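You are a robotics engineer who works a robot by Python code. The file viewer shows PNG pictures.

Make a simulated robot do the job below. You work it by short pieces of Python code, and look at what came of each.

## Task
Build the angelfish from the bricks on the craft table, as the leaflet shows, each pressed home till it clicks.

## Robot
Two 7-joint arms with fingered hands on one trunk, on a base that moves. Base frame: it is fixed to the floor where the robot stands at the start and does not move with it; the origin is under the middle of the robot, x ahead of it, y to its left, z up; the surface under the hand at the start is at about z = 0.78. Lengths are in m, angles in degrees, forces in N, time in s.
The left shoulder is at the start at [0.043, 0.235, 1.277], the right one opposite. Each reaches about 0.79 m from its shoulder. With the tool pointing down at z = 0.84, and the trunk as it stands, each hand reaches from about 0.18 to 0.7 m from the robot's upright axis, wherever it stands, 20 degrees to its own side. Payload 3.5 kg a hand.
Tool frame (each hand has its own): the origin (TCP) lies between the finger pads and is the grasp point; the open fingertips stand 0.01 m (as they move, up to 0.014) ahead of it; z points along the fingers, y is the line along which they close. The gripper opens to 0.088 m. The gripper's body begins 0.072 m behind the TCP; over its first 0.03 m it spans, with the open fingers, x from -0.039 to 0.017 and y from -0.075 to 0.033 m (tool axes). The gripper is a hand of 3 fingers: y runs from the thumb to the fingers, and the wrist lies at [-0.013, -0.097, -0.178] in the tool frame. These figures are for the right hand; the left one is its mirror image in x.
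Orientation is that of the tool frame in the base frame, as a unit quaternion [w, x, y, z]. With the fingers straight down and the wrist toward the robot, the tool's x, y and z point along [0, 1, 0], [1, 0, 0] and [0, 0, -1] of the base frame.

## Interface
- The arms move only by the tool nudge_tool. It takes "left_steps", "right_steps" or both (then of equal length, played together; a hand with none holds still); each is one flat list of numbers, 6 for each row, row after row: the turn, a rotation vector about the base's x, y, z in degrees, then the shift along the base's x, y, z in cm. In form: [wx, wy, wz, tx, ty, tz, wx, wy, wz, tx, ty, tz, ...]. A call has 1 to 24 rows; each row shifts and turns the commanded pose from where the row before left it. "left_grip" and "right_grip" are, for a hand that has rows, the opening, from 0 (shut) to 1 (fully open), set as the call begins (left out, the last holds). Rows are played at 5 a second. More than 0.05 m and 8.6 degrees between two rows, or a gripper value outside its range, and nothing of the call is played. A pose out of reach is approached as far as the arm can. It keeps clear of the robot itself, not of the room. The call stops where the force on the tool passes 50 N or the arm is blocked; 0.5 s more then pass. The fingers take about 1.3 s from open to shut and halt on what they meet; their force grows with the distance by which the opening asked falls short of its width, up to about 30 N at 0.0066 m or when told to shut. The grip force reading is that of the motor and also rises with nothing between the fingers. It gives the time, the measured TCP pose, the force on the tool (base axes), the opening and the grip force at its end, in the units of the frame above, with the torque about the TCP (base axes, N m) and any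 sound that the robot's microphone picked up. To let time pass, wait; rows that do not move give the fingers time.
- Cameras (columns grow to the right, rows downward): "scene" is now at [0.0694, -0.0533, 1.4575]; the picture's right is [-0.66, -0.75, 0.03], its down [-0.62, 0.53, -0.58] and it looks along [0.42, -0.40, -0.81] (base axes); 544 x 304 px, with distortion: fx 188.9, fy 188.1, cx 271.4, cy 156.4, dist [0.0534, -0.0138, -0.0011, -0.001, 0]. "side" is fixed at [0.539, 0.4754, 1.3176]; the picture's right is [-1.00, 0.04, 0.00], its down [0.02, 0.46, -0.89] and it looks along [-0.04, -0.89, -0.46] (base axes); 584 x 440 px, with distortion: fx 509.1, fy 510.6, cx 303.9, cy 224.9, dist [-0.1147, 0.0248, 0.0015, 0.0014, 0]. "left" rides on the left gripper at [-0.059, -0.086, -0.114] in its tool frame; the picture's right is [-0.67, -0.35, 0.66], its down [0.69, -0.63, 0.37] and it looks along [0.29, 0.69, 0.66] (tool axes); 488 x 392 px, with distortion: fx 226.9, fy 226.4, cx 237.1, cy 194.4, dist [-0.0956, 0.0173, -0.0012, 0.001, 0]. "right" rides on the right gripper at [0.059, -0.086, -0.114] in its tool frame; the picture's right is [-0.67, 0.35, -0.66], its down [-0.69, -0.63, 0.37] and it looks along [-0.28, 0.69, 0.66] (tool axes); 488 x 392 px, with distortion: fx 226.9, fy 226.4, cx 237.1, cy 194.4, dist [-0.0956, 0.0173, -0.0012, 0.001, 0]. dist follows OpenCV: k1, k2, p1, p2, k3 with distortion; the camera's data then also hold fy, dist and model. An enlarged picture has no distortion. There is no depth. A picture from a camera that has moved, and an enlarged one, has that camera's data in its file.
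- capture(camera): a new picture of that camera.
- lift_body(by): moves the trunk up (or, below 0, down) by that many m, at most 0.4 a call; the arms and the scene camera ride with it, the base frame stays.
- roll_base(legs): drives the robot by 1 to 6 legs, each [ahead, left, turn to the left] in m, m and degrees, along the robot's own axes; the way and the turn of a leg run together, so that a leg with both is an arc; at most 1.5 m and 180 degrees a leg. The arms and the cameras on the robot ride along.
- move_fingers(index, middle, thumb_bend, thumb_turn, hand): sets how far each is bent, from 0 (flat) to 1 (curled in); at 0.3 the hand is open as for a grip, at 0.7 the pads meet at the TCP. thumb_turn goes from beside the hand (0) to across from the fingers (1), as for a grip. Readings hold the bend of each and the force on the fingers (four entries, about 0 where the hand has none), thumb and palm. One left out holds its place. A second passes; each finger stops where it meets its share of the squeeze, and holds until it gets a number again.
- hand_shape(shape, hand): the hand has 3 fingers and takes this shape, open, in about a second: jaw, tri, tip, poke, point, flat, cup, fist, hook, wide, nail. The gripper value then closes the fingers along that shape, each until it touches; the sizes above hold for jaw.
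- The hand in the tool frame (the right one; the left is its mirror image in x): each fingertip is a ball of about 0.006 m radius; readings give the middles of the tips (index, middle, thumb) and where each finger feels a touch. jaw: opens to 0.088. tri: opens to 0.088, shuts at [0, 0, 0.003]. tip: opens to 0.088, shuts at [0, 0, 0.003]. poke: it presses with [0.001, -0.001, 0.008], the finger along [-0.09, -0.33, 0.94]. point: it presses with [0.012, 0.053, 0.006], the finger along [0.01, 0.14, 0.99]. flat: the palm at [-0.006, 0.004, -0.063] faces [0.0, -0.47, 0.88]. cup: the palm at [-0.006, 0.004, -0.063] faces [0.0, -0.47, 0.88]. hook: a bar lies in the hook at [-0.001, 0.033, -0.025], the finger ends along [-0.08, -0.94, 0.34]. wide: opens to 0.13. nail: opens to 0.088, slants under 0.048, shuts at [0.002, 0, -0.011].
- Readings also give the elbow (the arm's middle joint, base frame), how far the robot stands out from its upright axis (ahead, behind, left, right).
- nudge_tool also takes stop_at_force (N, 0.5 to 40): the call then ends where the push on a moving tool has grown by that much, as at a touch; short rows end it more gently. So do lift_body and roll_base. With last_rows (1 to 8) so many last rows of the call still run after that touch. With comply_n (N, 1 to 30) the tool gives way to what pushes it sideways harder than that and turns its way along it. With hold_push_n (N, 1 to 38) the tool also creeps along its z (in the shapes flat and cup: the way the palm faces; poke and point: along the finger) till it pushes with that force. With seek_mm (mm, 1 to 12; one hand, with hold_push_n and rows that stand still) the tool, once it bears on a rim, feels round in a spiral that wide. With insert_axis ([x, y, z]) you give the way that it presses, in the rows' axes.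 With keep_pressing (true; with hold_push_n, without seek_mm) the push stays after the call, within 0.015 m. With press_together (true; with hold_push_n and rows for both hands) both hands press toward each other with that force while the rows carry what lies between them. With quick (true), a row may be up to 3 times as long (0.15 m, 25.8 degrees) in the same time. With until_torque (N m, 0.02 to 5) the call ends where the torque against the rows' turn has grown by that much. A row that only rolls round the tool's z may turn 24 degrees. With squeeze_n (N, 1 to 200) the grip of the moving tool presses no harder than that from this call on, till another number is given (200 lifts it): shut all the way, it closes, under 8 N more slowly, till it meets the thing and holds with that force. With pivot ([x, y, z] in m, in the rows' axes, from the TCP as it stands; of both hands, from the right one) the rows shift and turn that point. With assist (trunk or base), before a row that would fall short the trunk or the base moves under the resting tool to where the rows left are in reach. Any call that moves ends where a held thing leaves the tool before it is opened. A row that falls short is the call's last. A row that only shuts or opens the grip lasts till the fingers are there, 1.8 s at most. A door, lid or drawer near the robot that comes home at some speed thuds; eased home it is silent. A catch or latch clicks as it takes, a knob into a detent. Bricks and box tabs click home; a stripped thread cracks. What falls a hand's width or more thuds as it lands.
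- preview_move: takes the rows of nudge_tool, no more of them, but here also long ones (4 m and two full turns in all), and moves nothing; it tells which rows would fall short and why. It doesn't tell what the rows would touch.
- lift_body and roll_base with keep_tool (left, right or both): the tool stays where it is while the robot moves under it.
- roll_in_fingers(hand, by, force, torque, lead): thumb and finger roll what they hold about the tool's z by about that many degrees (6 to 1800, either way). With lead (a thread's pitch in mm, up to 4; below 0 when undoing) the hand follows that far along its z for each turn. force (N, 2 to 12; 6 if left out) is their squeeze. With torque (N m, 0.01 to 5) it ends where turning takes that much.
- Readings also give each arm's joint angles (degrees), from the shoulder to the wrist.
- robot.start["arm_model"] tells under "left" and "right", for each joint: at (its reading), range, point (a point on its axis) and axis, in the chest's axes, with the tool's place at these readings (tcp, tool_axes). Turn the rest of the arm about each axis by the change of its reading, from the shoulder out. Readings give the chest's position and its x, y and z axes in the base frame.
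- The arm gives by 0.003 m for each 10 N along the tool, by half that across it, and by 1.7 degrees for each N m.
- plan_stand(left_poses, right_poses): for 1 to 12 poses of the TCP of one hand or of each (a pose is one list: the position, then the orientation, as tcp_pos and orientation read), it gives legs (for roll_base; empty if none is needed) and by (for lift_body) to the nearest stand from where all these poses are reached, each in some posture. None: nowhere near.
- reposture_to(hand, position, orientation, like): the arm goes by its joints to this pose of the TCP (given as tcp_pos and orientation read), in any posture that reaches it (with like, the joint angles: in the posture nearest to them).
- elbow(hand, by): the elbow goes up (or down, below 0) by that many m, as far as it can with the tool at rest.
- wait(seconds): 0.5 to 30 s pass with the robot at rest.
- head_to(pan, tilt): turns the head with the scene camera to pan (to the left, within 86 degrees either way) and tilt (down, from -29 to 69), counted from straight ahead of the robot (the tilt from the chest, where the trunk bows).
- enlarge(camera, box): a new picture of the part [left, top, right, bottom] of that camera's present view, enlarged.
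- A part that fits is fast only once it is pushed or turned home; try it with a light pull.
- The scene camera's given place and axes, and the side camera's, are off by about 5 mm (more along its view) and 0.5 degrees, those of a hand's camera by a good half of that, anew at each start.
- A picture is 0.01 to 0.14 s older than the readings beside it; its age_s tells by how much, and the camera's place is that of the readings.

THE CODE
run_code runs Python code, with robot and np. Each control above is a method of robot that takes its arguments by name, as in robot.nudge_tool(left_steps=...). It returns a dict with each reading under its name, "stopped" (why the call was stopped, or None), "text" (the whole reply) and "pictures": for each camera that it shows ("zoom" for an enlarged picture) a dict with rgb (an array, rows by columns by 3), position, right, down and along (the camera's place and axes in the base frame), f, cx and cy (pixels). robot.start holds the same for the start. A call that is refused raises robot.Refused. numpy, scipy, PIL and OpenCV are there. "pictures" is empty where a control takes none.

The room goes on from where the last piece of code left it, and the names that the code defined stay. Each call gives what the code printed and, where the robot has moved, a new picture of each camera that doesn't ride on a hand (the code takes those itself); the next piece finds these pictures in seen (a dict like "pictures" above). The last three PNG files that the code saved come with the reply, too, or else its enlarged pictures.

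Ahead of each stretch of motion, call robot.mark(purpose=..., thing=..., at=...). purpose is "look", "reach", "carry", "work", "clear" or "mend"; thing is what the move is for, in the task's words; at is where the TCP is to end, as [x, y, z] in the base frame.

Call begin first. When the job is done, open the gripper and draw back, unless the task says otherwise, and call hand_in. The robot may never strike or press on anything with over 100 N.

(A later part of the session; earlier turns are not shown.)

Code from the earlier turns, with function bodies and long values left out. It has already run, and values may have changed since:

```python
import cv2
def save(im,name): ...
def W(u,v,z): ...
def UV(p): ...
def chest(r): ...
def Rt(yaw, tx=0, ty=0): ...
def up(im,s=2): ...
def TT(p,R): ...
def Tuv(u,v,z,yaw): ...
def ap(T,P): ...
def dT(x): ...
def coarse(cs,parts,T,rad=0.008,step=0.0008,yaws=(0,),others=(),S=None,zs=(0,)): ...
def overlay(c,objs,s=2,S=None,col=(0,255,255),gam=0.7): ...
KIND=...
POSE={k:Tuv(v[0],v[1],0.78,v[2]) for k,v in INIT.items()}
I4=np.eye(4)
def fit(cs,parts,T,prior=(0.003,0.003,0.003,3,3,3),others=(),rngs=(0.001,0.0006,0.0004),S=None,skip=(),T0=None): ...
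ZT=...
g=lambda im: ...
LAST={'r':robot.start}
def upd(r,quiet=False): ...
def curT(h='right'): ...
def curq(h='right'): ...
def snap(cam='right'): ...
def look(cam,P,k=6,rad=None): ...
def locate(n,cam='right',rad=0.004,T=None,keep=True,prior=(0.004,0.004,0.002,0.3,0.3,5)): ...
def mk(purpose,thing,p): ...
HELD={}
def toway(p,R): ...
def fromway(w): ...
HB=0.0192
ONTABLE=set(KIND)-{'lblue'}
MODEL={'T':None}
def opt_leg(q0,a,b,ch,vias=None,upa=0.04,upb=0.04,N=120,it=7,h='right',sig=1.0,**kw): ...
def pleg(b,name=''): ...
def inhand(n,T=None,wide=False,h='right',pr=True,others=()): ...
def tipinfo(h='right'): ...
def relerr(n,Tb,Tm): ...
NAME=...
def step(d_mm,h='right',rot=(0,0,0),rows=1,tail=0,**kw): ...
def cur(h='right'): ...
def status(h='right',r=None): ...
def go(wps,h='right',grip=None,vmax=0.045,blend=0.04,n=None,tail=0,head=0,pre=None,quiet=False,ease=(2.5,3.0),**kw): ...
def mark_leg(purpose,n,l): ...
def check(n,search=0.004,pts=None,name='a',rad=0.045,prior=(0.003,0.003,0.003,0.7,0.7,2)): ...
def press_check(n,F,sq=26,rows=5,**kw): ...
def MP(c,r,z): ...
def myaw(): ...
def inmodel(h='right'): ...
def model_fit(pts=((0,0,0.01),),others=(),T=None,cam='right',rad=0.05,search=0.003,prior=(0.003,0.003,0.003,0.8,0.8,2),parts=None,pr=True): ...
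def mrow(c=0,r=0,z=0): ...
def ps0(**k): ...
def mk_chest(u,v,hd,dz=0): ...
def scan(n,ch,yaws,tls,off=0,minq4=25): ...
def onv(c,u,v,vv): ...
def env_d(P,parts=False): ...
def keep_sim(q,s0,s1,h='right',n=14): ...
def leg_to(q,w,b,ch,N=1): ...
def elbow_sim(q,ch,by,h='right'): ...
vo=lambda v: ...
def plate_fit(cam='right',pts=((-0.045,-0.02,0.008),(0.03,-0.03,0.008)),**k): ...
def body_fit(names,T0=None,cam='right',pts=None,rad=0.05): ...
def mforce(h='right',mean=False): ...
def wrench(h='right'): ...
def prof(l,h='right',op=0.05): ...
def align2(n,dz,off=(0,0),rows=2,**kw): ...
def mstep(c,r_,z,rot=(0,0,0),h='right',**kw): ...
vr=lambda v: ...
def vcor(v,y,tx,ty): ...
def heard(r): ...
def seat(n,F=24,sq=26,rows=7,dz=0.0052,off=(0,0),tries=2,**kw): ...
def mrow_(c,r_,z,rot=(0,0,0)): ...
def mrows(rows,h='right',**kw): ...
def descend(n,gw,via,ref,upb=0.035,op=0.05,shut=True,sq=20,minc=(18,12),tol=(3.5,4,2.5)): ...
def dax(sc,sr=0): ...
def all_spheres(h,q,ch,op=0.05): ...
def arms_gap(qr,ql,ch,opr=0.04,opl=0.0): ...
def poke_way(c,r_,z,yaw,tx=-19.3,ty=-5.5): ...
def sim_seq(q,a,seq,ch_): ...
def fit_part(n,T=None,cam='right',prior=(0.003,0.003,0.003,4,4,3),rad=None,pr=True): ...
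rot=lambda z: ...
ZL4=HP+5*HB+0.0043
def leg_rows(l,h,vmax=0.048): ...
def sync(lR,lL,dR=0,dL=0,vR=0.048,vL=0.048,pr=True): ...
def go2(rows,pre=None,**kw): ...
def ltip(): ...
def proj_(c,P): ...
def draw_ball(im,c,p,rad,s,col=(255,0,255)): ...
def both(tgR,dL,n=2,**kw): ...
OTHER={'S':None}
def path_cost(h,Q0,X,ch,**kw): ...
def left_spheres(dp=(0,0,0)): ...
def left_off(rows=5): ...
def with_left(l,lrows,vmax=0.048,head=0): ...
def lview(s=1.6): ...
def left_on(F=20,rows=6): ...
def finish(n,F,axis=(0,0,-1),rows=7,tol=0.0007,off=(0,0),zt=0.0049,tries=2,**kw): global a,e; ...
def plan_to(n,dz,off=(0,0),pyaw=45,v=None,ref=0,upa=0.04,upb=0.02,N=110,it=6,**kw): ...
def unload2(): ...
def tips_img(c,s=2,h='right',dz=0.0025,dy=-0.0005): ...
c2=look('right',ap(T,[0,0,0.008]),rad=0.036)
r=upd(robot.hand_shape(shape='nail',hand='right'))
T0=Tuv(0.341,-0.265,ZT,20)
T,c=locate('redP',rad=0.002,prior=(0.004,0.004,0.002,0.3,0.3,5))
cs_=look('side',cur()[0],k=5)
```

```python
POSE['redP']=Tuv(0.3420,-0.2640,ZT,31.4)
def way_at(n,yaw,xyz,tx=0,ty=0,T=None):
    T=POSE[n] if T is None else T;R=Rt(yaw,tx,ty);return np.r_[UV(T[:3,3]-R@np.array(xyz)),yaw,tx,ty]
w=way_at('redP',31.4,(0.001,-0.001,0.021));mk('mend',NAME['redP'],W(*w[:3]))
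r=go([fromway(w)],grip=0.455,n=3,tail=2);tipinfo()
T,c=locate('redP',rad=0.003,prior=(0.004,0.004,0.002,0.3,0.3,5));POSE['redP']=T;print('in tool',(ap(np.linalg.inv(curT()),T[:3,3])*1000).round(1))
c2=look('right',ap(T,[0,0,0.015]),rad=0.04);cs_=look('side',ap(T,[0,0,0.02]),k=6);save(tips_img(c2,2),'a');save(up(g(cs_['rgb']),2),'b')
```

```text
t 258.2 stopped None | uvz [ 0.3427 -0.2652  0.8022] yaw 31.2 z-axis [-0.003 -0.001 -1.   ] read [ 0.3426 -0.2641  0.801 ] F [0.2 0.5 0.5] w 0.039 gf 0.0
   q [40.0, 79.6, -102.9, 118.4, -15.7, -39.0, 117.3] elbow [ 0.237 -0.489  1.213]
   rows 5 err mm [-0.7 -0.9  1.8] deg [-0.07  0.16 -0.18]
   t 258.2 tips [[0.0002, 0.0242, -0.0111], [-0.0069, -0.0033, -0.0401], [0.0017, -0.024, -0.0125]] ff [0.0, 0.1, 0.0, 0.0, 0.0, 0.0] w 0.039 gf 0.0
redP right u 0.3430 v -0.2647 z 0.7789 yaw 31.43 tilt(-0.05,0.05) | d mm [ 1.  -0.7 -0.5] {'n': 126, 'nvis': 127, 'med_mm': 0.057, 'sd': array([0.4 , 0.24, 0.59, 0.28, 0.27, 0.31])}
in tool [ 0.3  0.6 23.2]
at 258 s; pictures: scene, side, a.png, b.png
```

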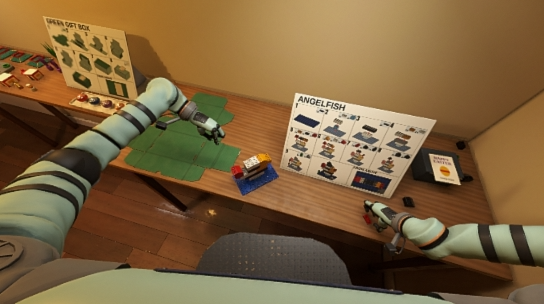

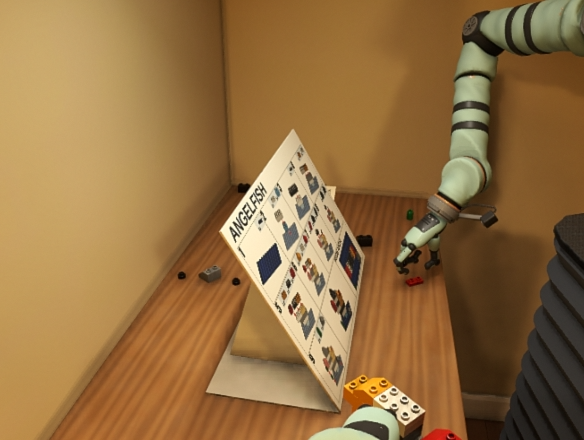

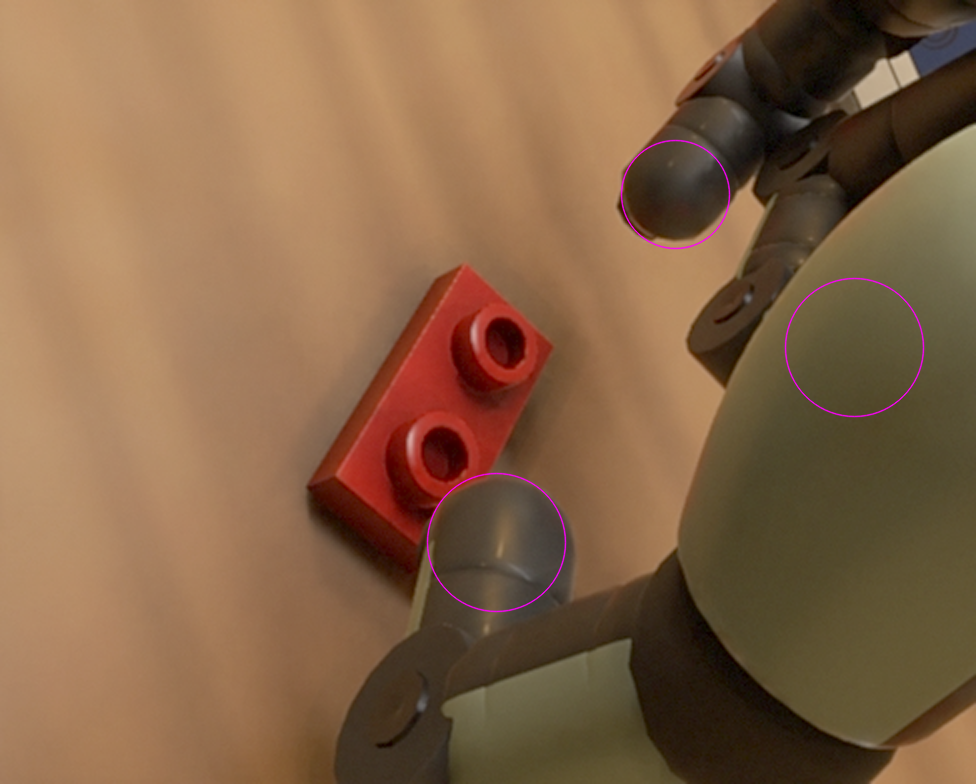

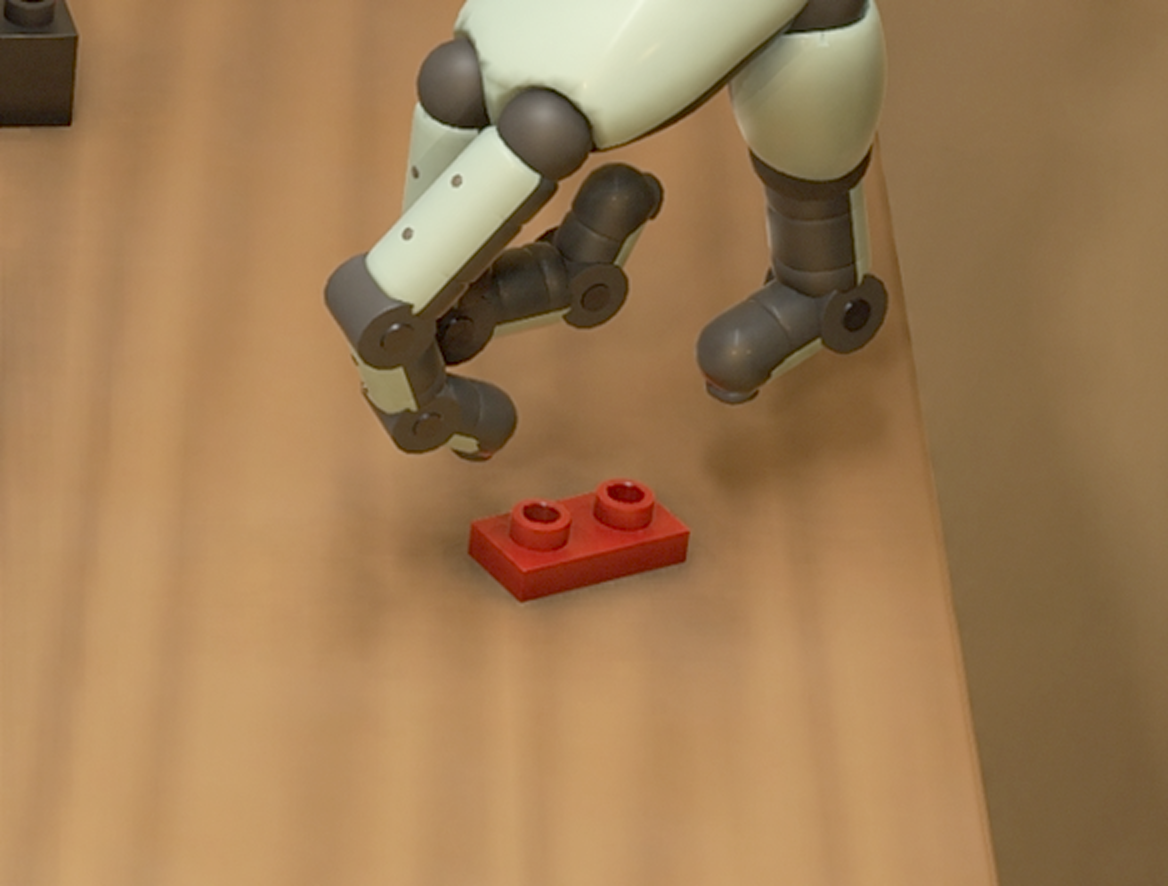

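```python
w=way_at('redP',31.4,(0.001,-0.0009,0.0008));p,R=fromway(w);mk('mend',NAME['redP'],p)
r=go([(p+[0,0,0.012],R),(p,R)],vmax=0.012,blend=0.006)
T,c=locate('redP',rad=0.002,prior=(0.004,0.004,0.002,0.3,0.3,5));print('in tool',(ap(np.linalg.inv(curT()),T[:3,3])*1000).round(1))
r=upd(robot.nudge_tool(right_steps=[0]*6*3,hold_push_n=3));status('right',r);tipinfo()
def dbg(n,T,k=6):
    c=look('right',ap(T,[0,0,0.006]),rad=0.03);cs_=look('side',ap(T,[0,0,0.01]),k=6);h_,w_=cs_['rgb'].shape[:2]
    save(np.hstack([overlay(c,[(KIND[n],T)],1.6,S=np.array([[0,0,0,1e-4]])),up(g(cs_['rgb'][h_//2-110:h_//2+110,w_//2-140:w_//2+140]),392*1.6/220)[:627]]),'a')
T,c=locate('redP',rad=0.002,prior=(0.004,0.004,0.002,0.3,0.3,5));POSE['redP']=T;print('in tool',(ap(np.linalg.inv(curT()),T[:3,3])*1000).round(1));dbg('redP',T)
```

```text
t 259.3 stopped None | uvz [ 0.3439 -0.2654  0.7799] yaw 31.7 z-axis [ 0.003  0.    -1.   ] read [ 0.3435 -0.2631  0.7791] F [-0.7  1.   0.3] w 0.04 gf 0.0
   q [37.1, 76.2, -101.1, 113.5, -19.0, -37.7, 118.8] elbow [ 0.235 -0.485  1.193]
   rows 3 err mm [-0.4 -0.3  0.1] deg [ 0.01 -0.17  0.26]
redP right u 0.3418 v -0.2646 z 0.7798 yaw 31.46 tilt(-0.18,0.09) | d mm [-1.2  0.1  0.8] {'n': 119, 'nvis': 120, 'med_mm': 0.067, 'sd': array([0.48, 0.27, 0.57, 0.28, 0.27, 0.32])}
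in tool [ 1.7 -1.3  0.1]
t 260.2 stopped None | uvz [ 0.3453 -0.2649  0.7767] yaw 31.7 z-axis [ 0.002 -0.    -1.   ] read [ 0.3438 -0.2633  0.7764] F [0.8 0.7 0.6] w 0.04 gf 0.1
   q [36.7, 75.9, -101.0, 113.0, -19.4, -37.7, 119.0] elbow [ 0.236 -0.485  1.195]
   t 260.2 tips [[0.0013, 0.0259, -0.0099], [-0.0069, -0.0033, -0.0401], [0.0009, -0.0263, -0.0115]] ff [0.3, 0.0, 0.1, 0.0, 0.0, 0.1] w 0.04 gf 0.1
redP right u 0.3435 v -0.2643 z 0.7790 yaw 31.30 tilt(-0.16,0.12) | d mm [0.5 0.4 0.1] {'n': 117, 'nvis': 117, 'med_mm': 0.074, 'sd': array([0.51, 0.29, 0.59, 0.28, 0.28, 0.33])}
in tool [ 1.5 -1.2 -2.4]
at 260 s; pictures: scene, side, a.png
```

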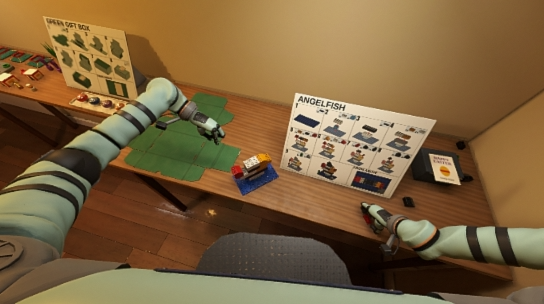

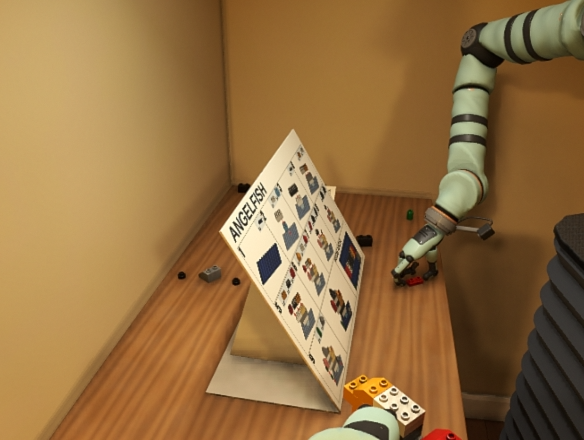

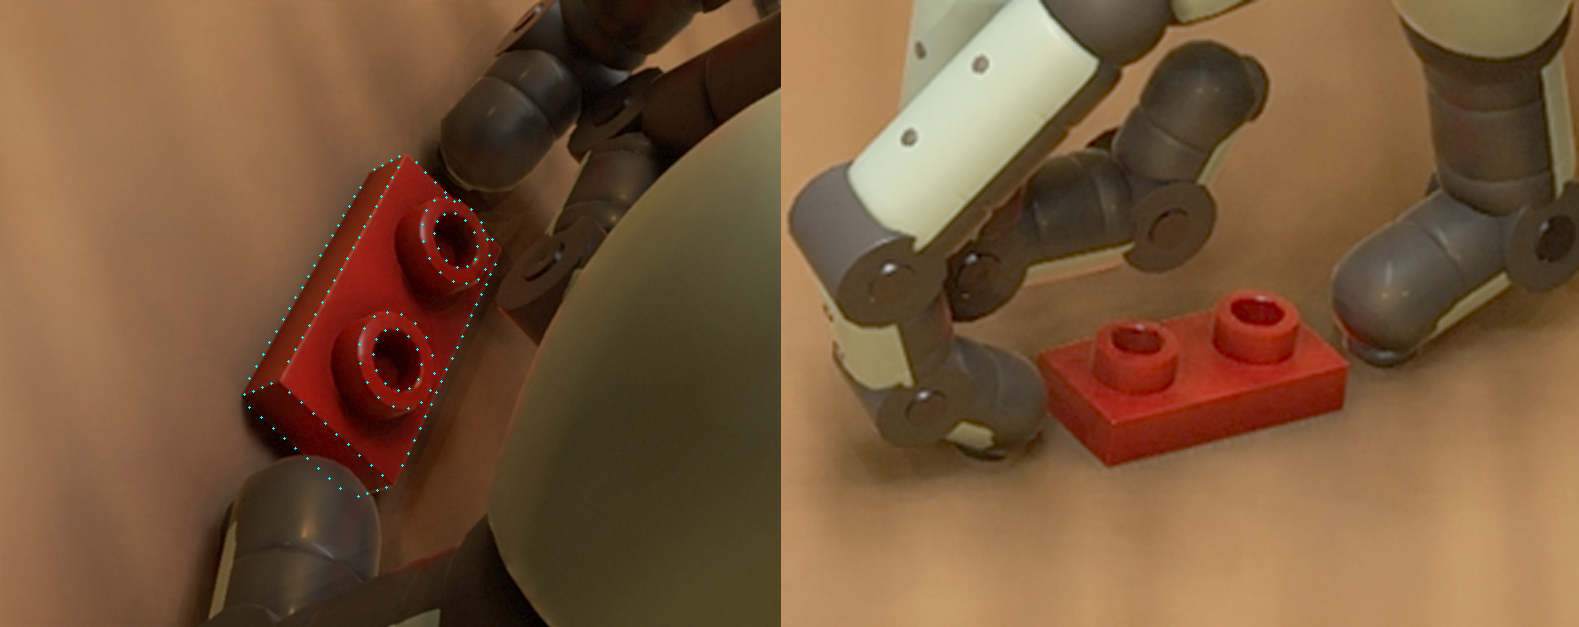

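```python
r=upd(robot.nudge_tool(right_steps=[0]*6*4,hold_push_n=3));status('right',r);tipinfo()
r=upd(robot.nudge_tool(right_steps=[0]*6*6,right_grip=0,squeeze_n=5,hold_push_n=3));status('right',r);tipinfo()
ONTABLE.discard('redP');T,c=inhand('redP',POSE['redP'],wide=True);dbg('redP',T)
```

```text
t 261.2 stopped None | uvz [ 0.3437 -0.2641  0.7768] yaw 31.7 z-axis [ 0.004  0.002 -1.   ] read [ 0.3445 -0.2633  0.7759] F [-0.1 -0.   3.5] w 0.0403 gf 0.0
   q [36.5, 75.7, -100.8, 112.7, -19.7, -37.5, 119.2] elbow [ 0.237 -0.482  1.19 ]
   t 261.2 tips [[0.0007, 0.0262, -0.0108], [-0.0069, -0.0033, -0.0401], [0.0009, -0.0263, -0.0115]] ff [2.9, 0.0, 0.0, 0.0, 0.3, 0.0] w 0.0403 gf 0.0
t 262.8 stopped None | uvz [ 0.3434 -0.2643  0.7767] yaw 31.6 z-axis [ 0.002  0.002 -1.   ] read [ 0.3441 -0.2636  0.7757] F [ 1.2 -0.2  2.7] w 0.0272 gf 4.5
   q [36.6, 75.7, -100.8, 112.7, -19.6, -37.5, 119.1] elbow [ 0.237 -0.482  1.19 ]
   t 262.8 tips [[0.0017, 0.0186, -0.0111], [-0.0067, -0.004, -0.0456], [0.0009, -0.021, -0.0123]] ff [7.1, 0.0, 0.0, 0.0, 5.3, 0.1] w 0.0272 gf 4.5
held redP u 0.3411 v -0.2632 z 0.7796 yaw 31.42 tilt(-0.98,0.86) in tool mm [ 2.17 -1.36 -2.94] x-axis [-0.004  1.    -0.004] z [ 0.022 -0.004 -1.   ] {'n': 105, 'nvis': 105, 'med_mm': 0.027, 'sd': array([0.81, 0.42, 0.83, 0.79, 0.88, 0.42])}
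at 263 s; pictures: scene, side, a.png
```

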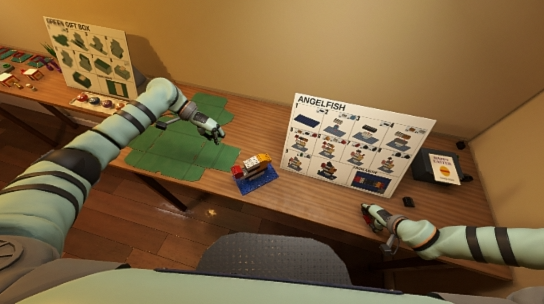

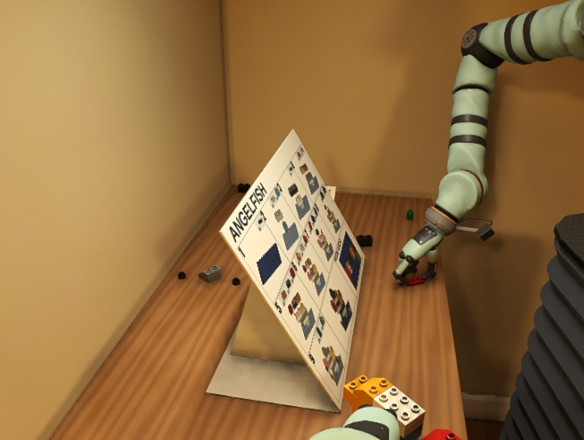

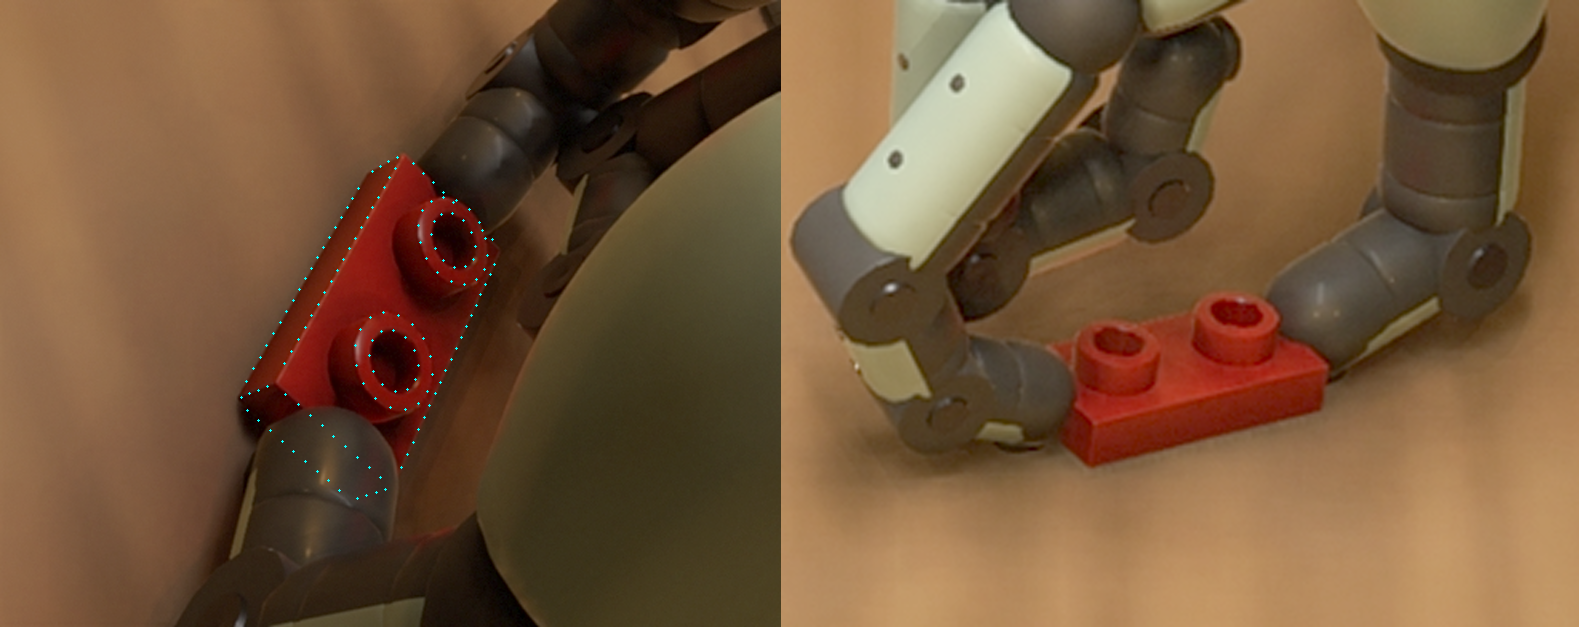

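```python
mk('carry',NAME['redP'],cur()[0]+[0,0,0.008]);r=step((0,0,8.0),rows=1,tail=2);tipinfo()
T,c=inhand('redP',wide=True);dbg('redP',T)
```

```text
t 263.5 stopped None | uvz [ 0.3455 -0.2633  0.7825] yaw 31.7 z-axis [ 0.002  0.001 -1.   ] read [ 0.3443 -0.2629  0.7835] F [0.1 0.  0. ] w 0.0273 gf 5.1
   q [37.2, 76.7, -101.0, 114.3, -18.3, -37.9, 118.2] elbow [ 0.234 -0.486  1.196]
   t 263.5 tips [[0.0017, 0.0186, -0.0111], [-0.0071, -0.0024, -0.0481], [0.0024, -0.0205, -0.0107]] ff [4.4, 0.0, 0.0, 0.0, 4.5, 0.1] w 0.0273 gf 5.1
held redP u 0.3433 v -0.2622 z 0.7838 yaw 31.64 tilt(-7.37,0.86) in tool mm [ 2.06 -1.33 -1.34] x-axis [-0.001  0.995 -0.1  ] z [ 0.08  -0.1   -0.992] {'n': 101, 'nvis': 101, 'med_mm': 0.044, 'sd': array([0.81, 0.4 , 0.84, 0.82, 1.09, 0.42])}
at 264 s; pictures: scene, side, a.png
```

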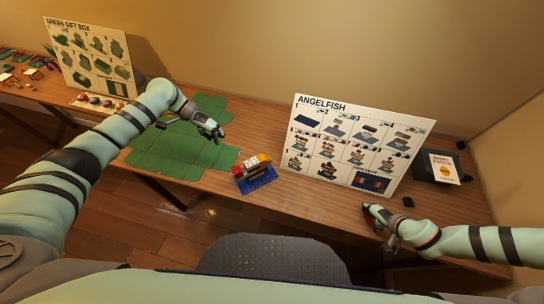

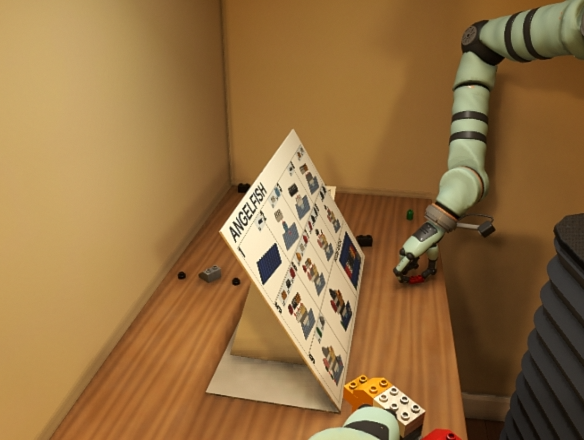

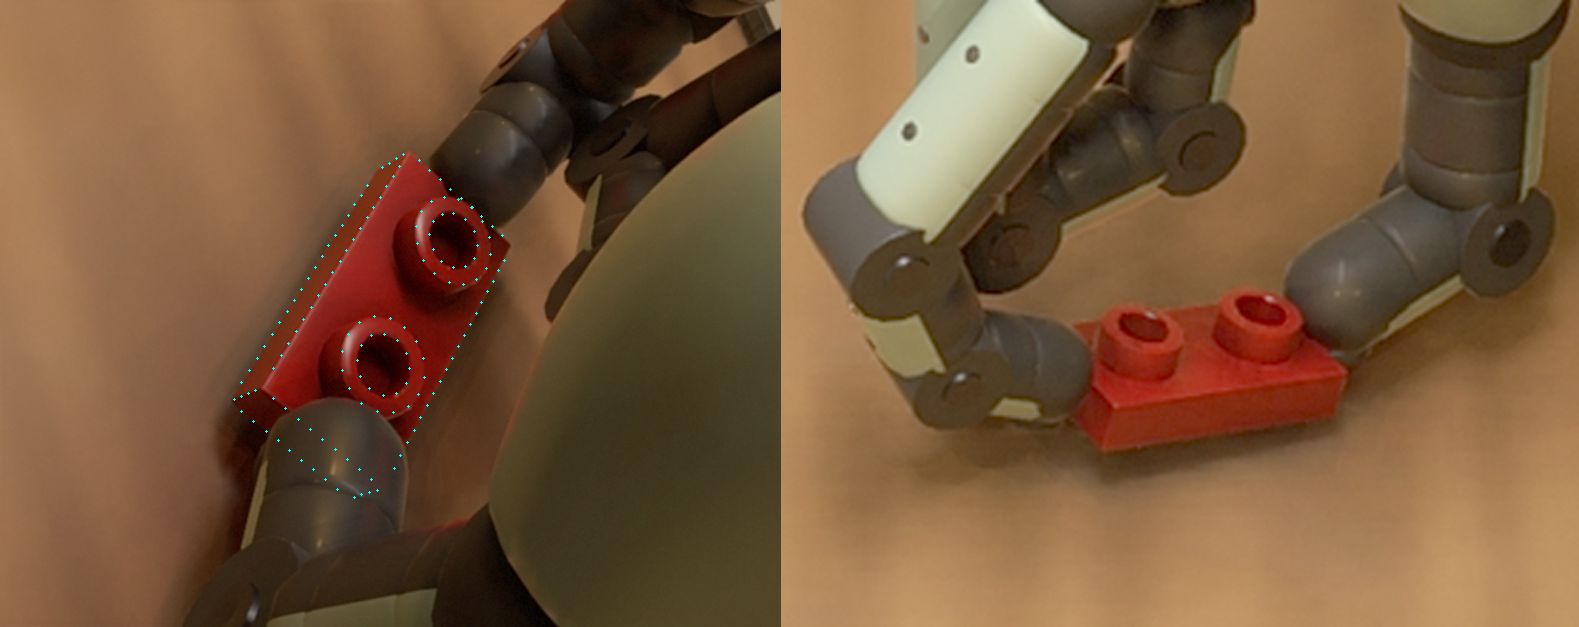

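```python
r=upd(robot.wait(seconds=1.0));tipinfo();T,c=inhand('redP',wide=True);dbg('redP',T)
```

```text
t 264.5 tips [[0.0017, 0.0186, -0.0111], [-0.0071, -0.0024, -0.0481], [0.0024, -0.0205, -0.0107]] ff [4.4, 0.0, 0.0, 0.0, 4.5, 0.0] w 0.0273 gf 5.2
held redP u 0.3442 v -0.2622 z 0.7829 yaw 31.91 tilt(-8.04,0.51) in tool mm [ 1.72 -0.63 -0.61] x-axis [ 0.004  0.994 -0.113] z [ 0.081 -0.113 -0.99 ] {'n': 101, 'nvis': 101, 'med_mm': 0.03, 'sd': array([0.7 , 0.4 , 0.93, 0.82, 1.11, 0.41])}
at 265 s; pictures: scene, side, a.png
```

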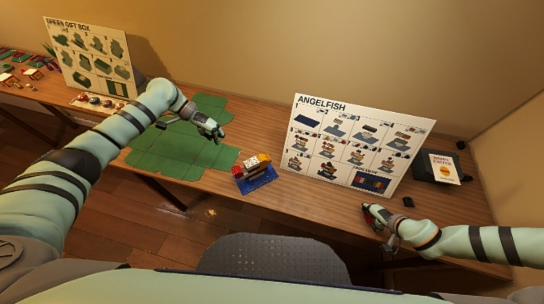

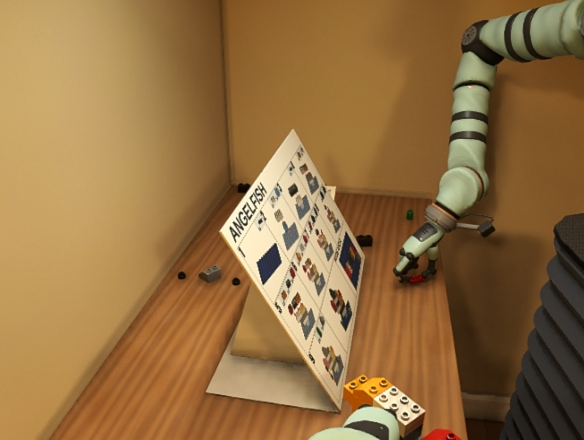

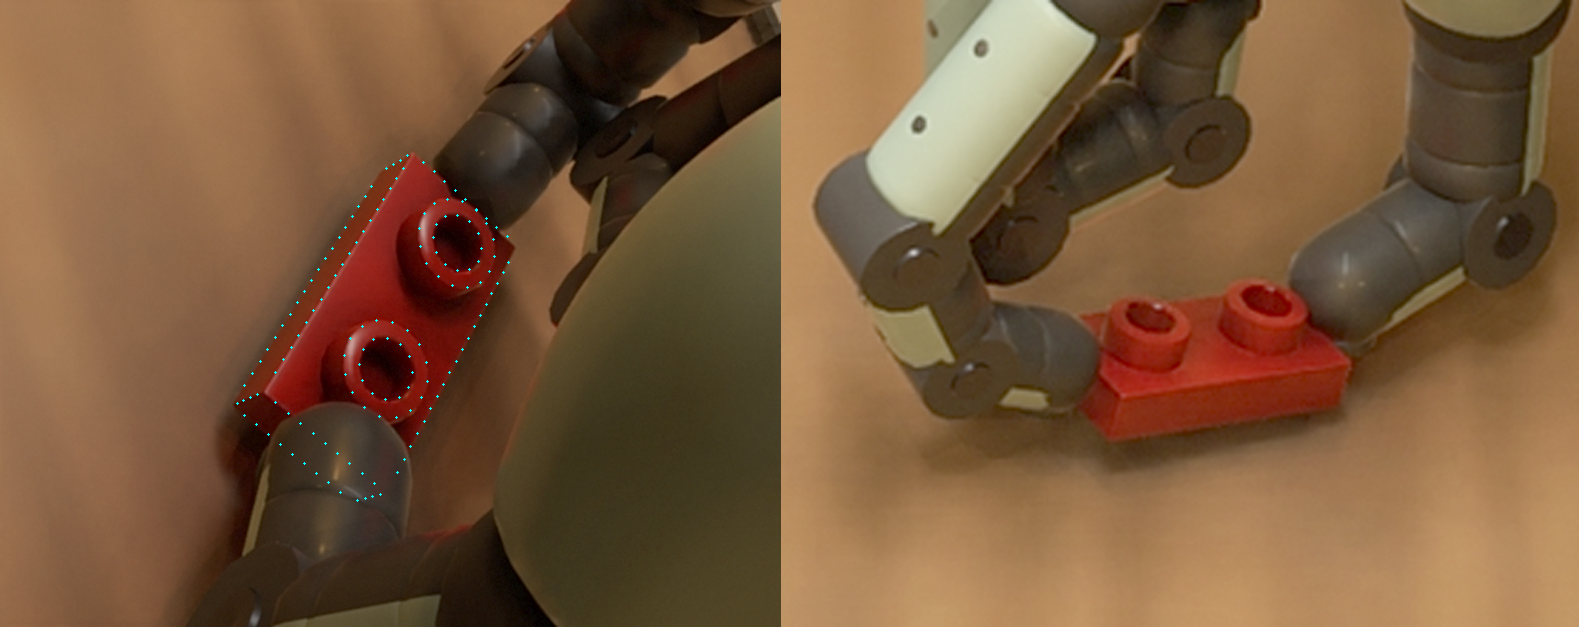

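```python
Hm=HELD['redP'].copy();Hm[:3,3]=[0.0019,-0.001,-0.001];HELD['redP']=Hm
ch=chest(LAST['r']);ZL5=ZL4+HB
wl=poke_way(-0.008,0.008,ZL5+0.010,-102)
lL=opt_leg(curq('left'),toway(*cur('left')),wl,ch,upa=0,upb=0.02,N=80,it=5,h='left',op=0.0,endm=0.01,sig=0.4);pleg(lL,'left')
qs=lL['Q'][-1];S_=all_spheres('left',qs,ch,0.0);OTHER['S']=np.vstack([S_[[0,3,6,8,9,10,11,12,13,14,15,16,17]],S_[-4:]])
lR=plan_to('redP',0.016,(0.002,0),v=[[0.355,-0.20,0.85],[0.40,-0.05,0.90],[0.43,0.07,0.925]],ref=30,upa=0.03,upb=0.02,sig=0.4);print(lR['X'][::8].round(3))
rows,gp=sync(lR,lL,dL=5,vR=0.04,vL=0.025)
```

```text
left cost 0.16 arm/hand/self/joint/err/viol/len [218 148 202  21   0   0  14] qend [  45   32  -41   69  140 -104  -52]
  back  cost 0.50 arm/hand/self/joint/err/viol/len [127  48  76  19   0   0  45  35] qend [  84   25 -104   88   64  -43   82]
[[ 0.346 -0.263  0.782 31.659 -0.114 -0.007]
 [ 0.346 -0.261  0.794 31.778 -0.092 -0.021]
 [ 0.349 -0.245  0.807 32.612  0.063 -0.121]
 [ 0.357 -0.206  0.826 34.238  0.387 -0.149]
 [ 0.371 -0.149  0.852 35.097  0.664  0.68 ]
 [ 0.393 -0.081  0.881 35.113  1.062  2.364]
 [ 0.421 -0.012  0.9   37.146  2.45   3.404]
 [ 0.446  0.048  0.908 41.377  4.623  3.467]
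 [ 0.452  0.09   0.91  44.623  6.103  3.703]
 [ 0.444  0.113  0.91  45.959  6.574  4.298]
 [ 0.438  0.121  0.907 46.378  6.676  4.652]
 [ 0.437  0.123  0.898 46.451  6.693  4.714]]
rows 14 gaps [358, 358, 358, 357, 357, 357, 327, 276, 218, 161, 109, 67, 40, 26, 23]
at 265 s; pictures: none, as the robot has not moved
```

```python
mark_leg('carry','redP',lR);r=go2(rows);tipinfo()
e,a=check('redP',pts=[(-0.03,-0.015,0.008),(0.02,-0.012,0.095)]);lview();save(up(snap('left')['rgb'],2),'c')
```

```text
t 268.6 stopped None | uvz [0.4351 0.1221 0.8971] yaw 46.3 z-axis [-0.141 -0.03  -0.99 ] read [0.4356 0.1233 0.8961] F [-0.3  0.1  0.3] w 0.0237 gf 5.1
   q [84.2, 25.6, -103.4, 89.4, 64.0, -45.0, 83.1] elbow [ 0.387 -0.194  1.238]
t 268.6 stopped None | uvz [0.3971 0.1765 0.9222] yaw -102.1 z-axis [-0.158 -0.301 -0.94 ] read [0.3971 0.1765 0.9222] F [0.1 0.6 0.3] w 0.0 gf 0.2
   q [44.4, 32.7, -41.0, 70.0, 140.2, -104.1, -51.8] elbow [0.18  0.39  1.088]
   t 268.6 tips [[0.002, 0.0178, -0.0102], [-0.0071, -0.0024, -0.0481], [0.0009, -0.0206, -0.0115]] ff [4.8, 0.1, 0.0, 0.1, 4.7, 0.0] w 0.0237 gf 5.1
held redP u 0.4281 v 0.1207 z 0.9015 yaw 48.36 tilt(2.05,4.41) in tool mm [ 4.29 -6.32 -3.32] x-axis [ 0.038  0.999 -0.035] z [ 0.108 -0.039 -0.993] {'n': 74, 'nvis': 111, 'med_mm': 0.08, 'sd': array([0.73, 0.49, 1.11, 1.32, 1.17, 0.55])}
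model right u 0.3922 v 0.1626 z 0.7801 yaw -44.00 tilt(0.14,0.10) | d mm [-0.5 -0.9  1.1] {'n': 3233, 'nvis': 3349, 'med_mm': 0.161, 'sd': array([0.03, 0.03, 0.08, 0.02, 0.02, 0.03])}
  >> redP off its seat (col,row,up) mm [-1.03 -5.57 19.06] deg [-4.46 -1.52  2.41]
left tip centre in model mm [ -9.6  13.8 140.7]
at 269 s; pictures: scene, side, a.png, b.png, c.png
```

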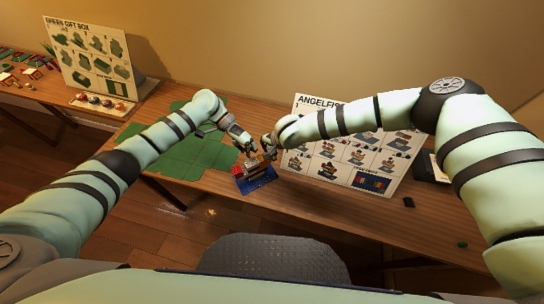

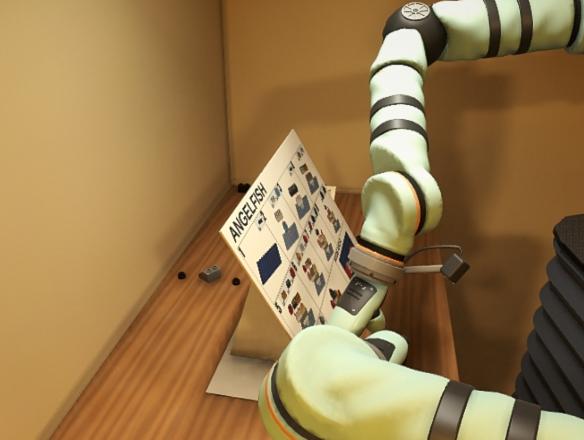

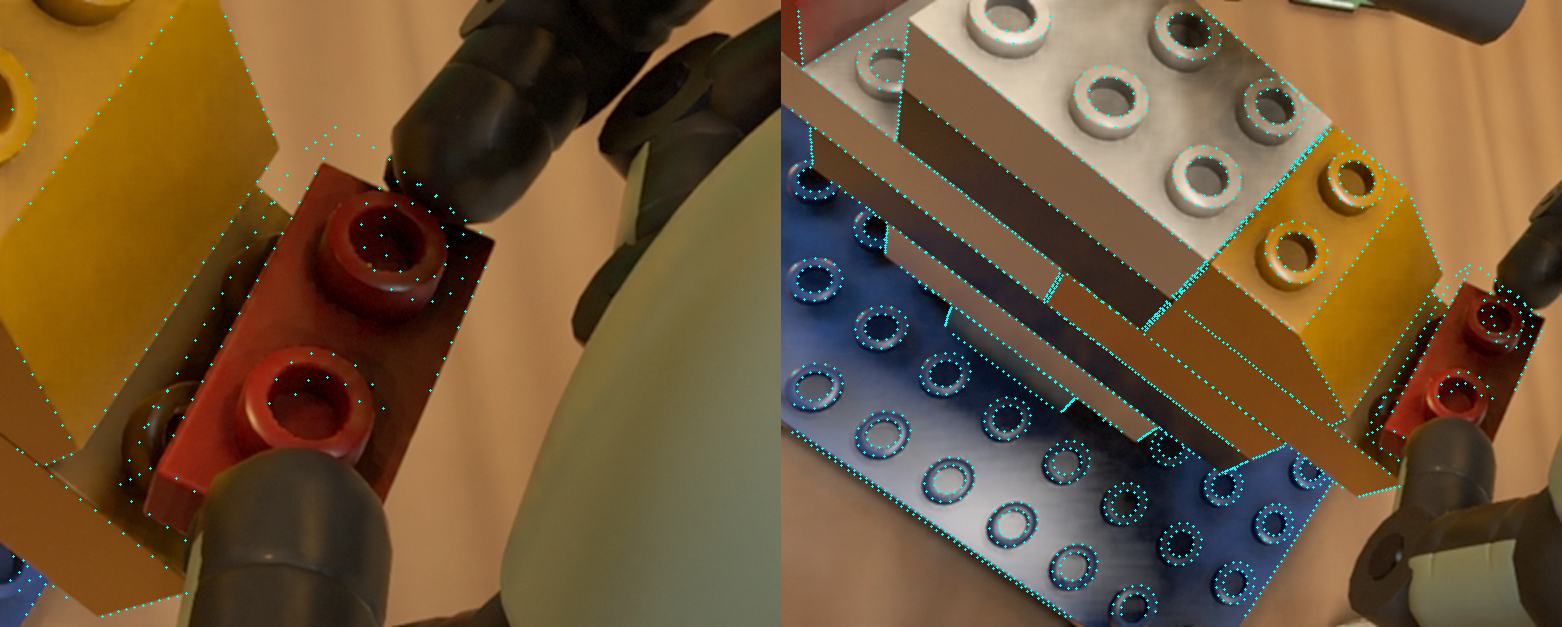

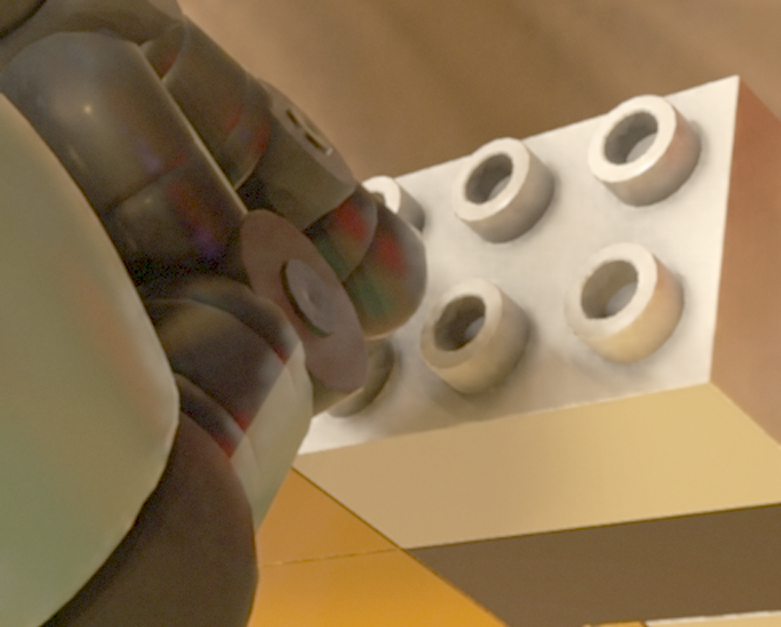

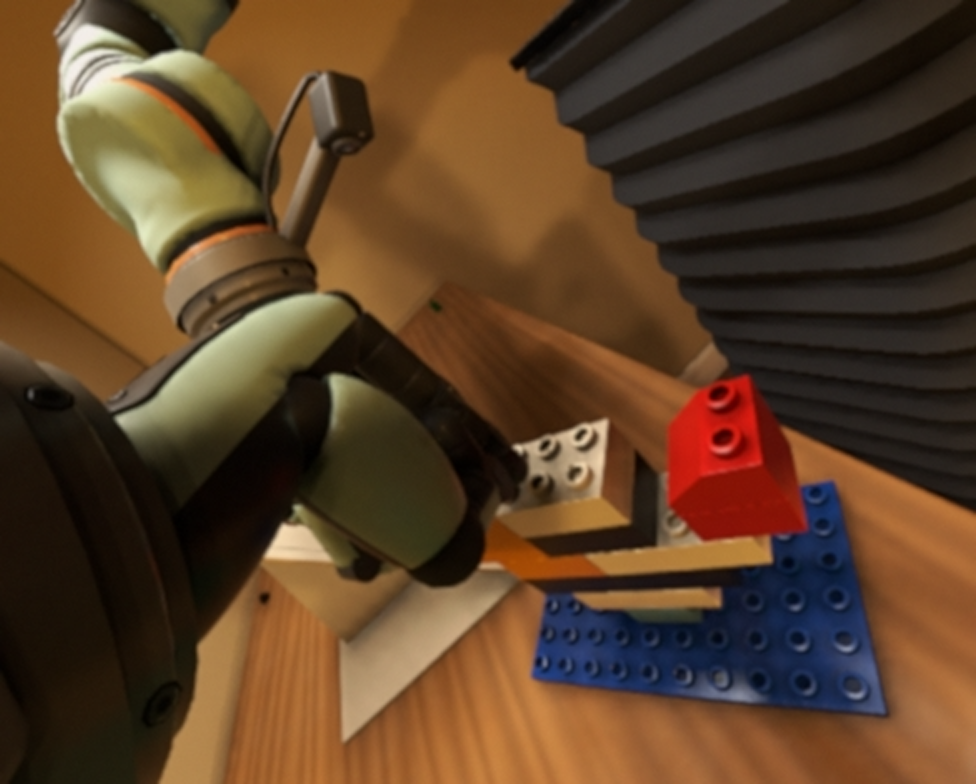

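```python
def search_fit(n,c,T0,rots,shifts,others=()):
    out=[]
    for rv in rots:
        for sh in shifts:
            Ts=T0@TT([0,0,0.006],np.eye(3))@dT(np.r_[sh,np.radians(rv)])@TT([0,0,-0.006],np.eye(3))
            try: T,info=fit([c],[(KIND[n],I4)],Ts,prior=(0.003,0.003,0.003,10,10,8),rngs=(0.0016,0.001,0.0006,0.0004,0.0003),others=others)
            except Exception: continue
            if info.get('n',0)>20: out.append((info['n']/info['nvis']-2*info['med_mm'],T,info))
    out.sort(key=lambda x:-x[0]);return out
Tt=curT();T0=Tt@Hm;c=look('right',ap(T0,[0,0,0.005]),rad=0.024)
out=search_fit('redP',c,T0,[(rx,ry,0) for rx in (-20,-10,0,10,20) for ry in (-7,0,7)],[(0,0,0),(0,0,-0.002),(0,0,-0.004)])
for s_,T,info in out[:5]:
    Hh=np.linalg.inv(Tt)@T;print(round(s_,2),(Hh[:3,3]*1000).round(1),Hh[:3,0].round(3),Hh[:3,2].round(3),info)
T=out[0][1];HELD['redP']=np.linalg.inv(Tt)@T;e,a=relerr('redP',T,MODEL['T'])
cs_=look('scene',ap(T,[0,0,0.005]),k=6);h_,w_=cs_['rgb'].shape[:2]
save(np.hstack([overlay(c,[(KIND['redP'],T)],1.8,gam=0.5),up(g(cs_['rgb'][h_//2-100:h_//2+100,w_//2-110:w_//2+110]),392*1.8/200)[:705]]),'a')
```

```text
0.88 [-0.9 -2.4  2.2] [0.017 1.    0.016] [ 0.471  0.006 -0.882] {'n': 92, 'nvis': 93, 'med_mm': 0.055, 'sd': array([0.7 , 0.18, 0.85, 1.04, 0.83, 0.32])}
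0.87 [-1.  -2.3  2.2] [0.016 1.    0.015] [ 0.483  0.006 -0.876] {'n': 100, 'nvis': 101, 'med_mm': 0.062, 'sd': array([0.69, 0.12, 0.85, 0.92, 0.82, 0.33])}
0.86 [-1.  -2.2  2.3] [0.016 1.    0.013] [ 0.483  0.004 -0.876] {'n': 100, 'nvis': 101, 'med_mm': 0.067, 'sd': array([0.59, 0.12, 0.92, 0.92, 0.82, 0.33])}
0.7 [-0.2 -1.   2.1] [0.014 1.    0.022] [ 0.386  0.015 -0.923] {'n': 89, 'nvis': 110, 'med_mm': 0.055, 'sd': array([0.79, 0.17, 1.1 , 1.06, 1.58, 0.36])}
0.68 [-0.1 -1.4  1.9] [0.007 0.999 0.039] [ 0.384  0.033 -0.923] {'n': 89, 'nvis': 111, 'med_mm': 0.06, 'sd': array([0.84, 0.18, 0.98, 1.05, 1.23, 0.34])}
  >> redP off its seat (col,row,up) mm [ 3.65 -2.31 12.69] deg [ -7.08 -23.36   2.89]
Traceback (most recent call last):
  File "code171", line 16, in <module>
    save(np.hstack([overlay(c,[(KIND['redP'],T)],1.8,gam=0.5),up(g(cs_['rgb'][h_//2-100:h_//2+100,w_//2-110:w_//2+110]),392*1.8/200)[:705]]),'a')
         ~~~~~~~~~^^^^^^^^^^^^^^^^^^^^^^^^^^^^^^^^^^^^^^^^^^^^^^^^^^^^^^^^^^^^^^^^^^^^^^^^^^^^^^^^^^^^^^^^^^^^^^^^^^^^^^^^^^^^^^^^^^^^^^^^^^
ValueError: all the input array dimensions except for the concatenation axis must match exactly, but along dimension 0, the array at index 0 has size 706 and the array at index 1 has size 705
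at 269 s; pictures: 1078_zoom.png, 1080_zoom.png
```

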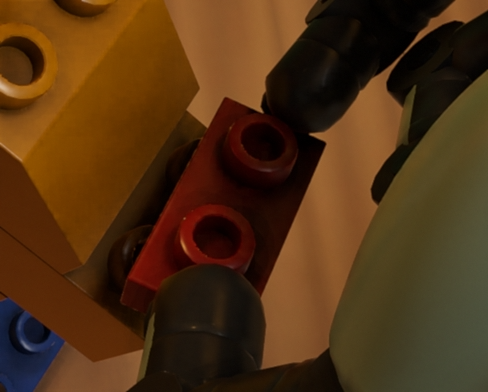

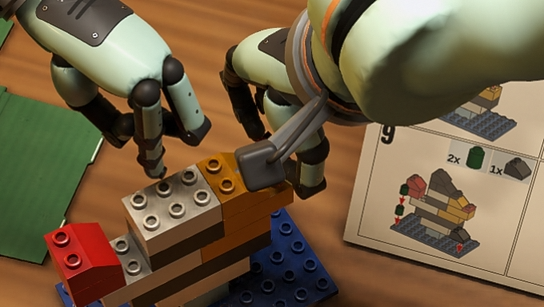

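```python
def hcat(ims,H=640): return np.hstack([cv2.resize(np.ascontiguousarray(i),(int(round(i.shape[1]*H/i.shape[0])),H),interpolation=cv2.INTER_CUBIC) for i in ims])
cl_=look('left',ap(T,[0,0,0.005]),rad=0.04)
save(hcat([overlay(c,[(KIND['redP'],T)],1.8,gam=0.45),tips_img(c,1.8)]),'a');save(up((255*(cl_['rgb']/255.)**0.5).astype(np.uint8),1.6),'b')
```

```text
at 269 s; pictures: a.png, b.png
```

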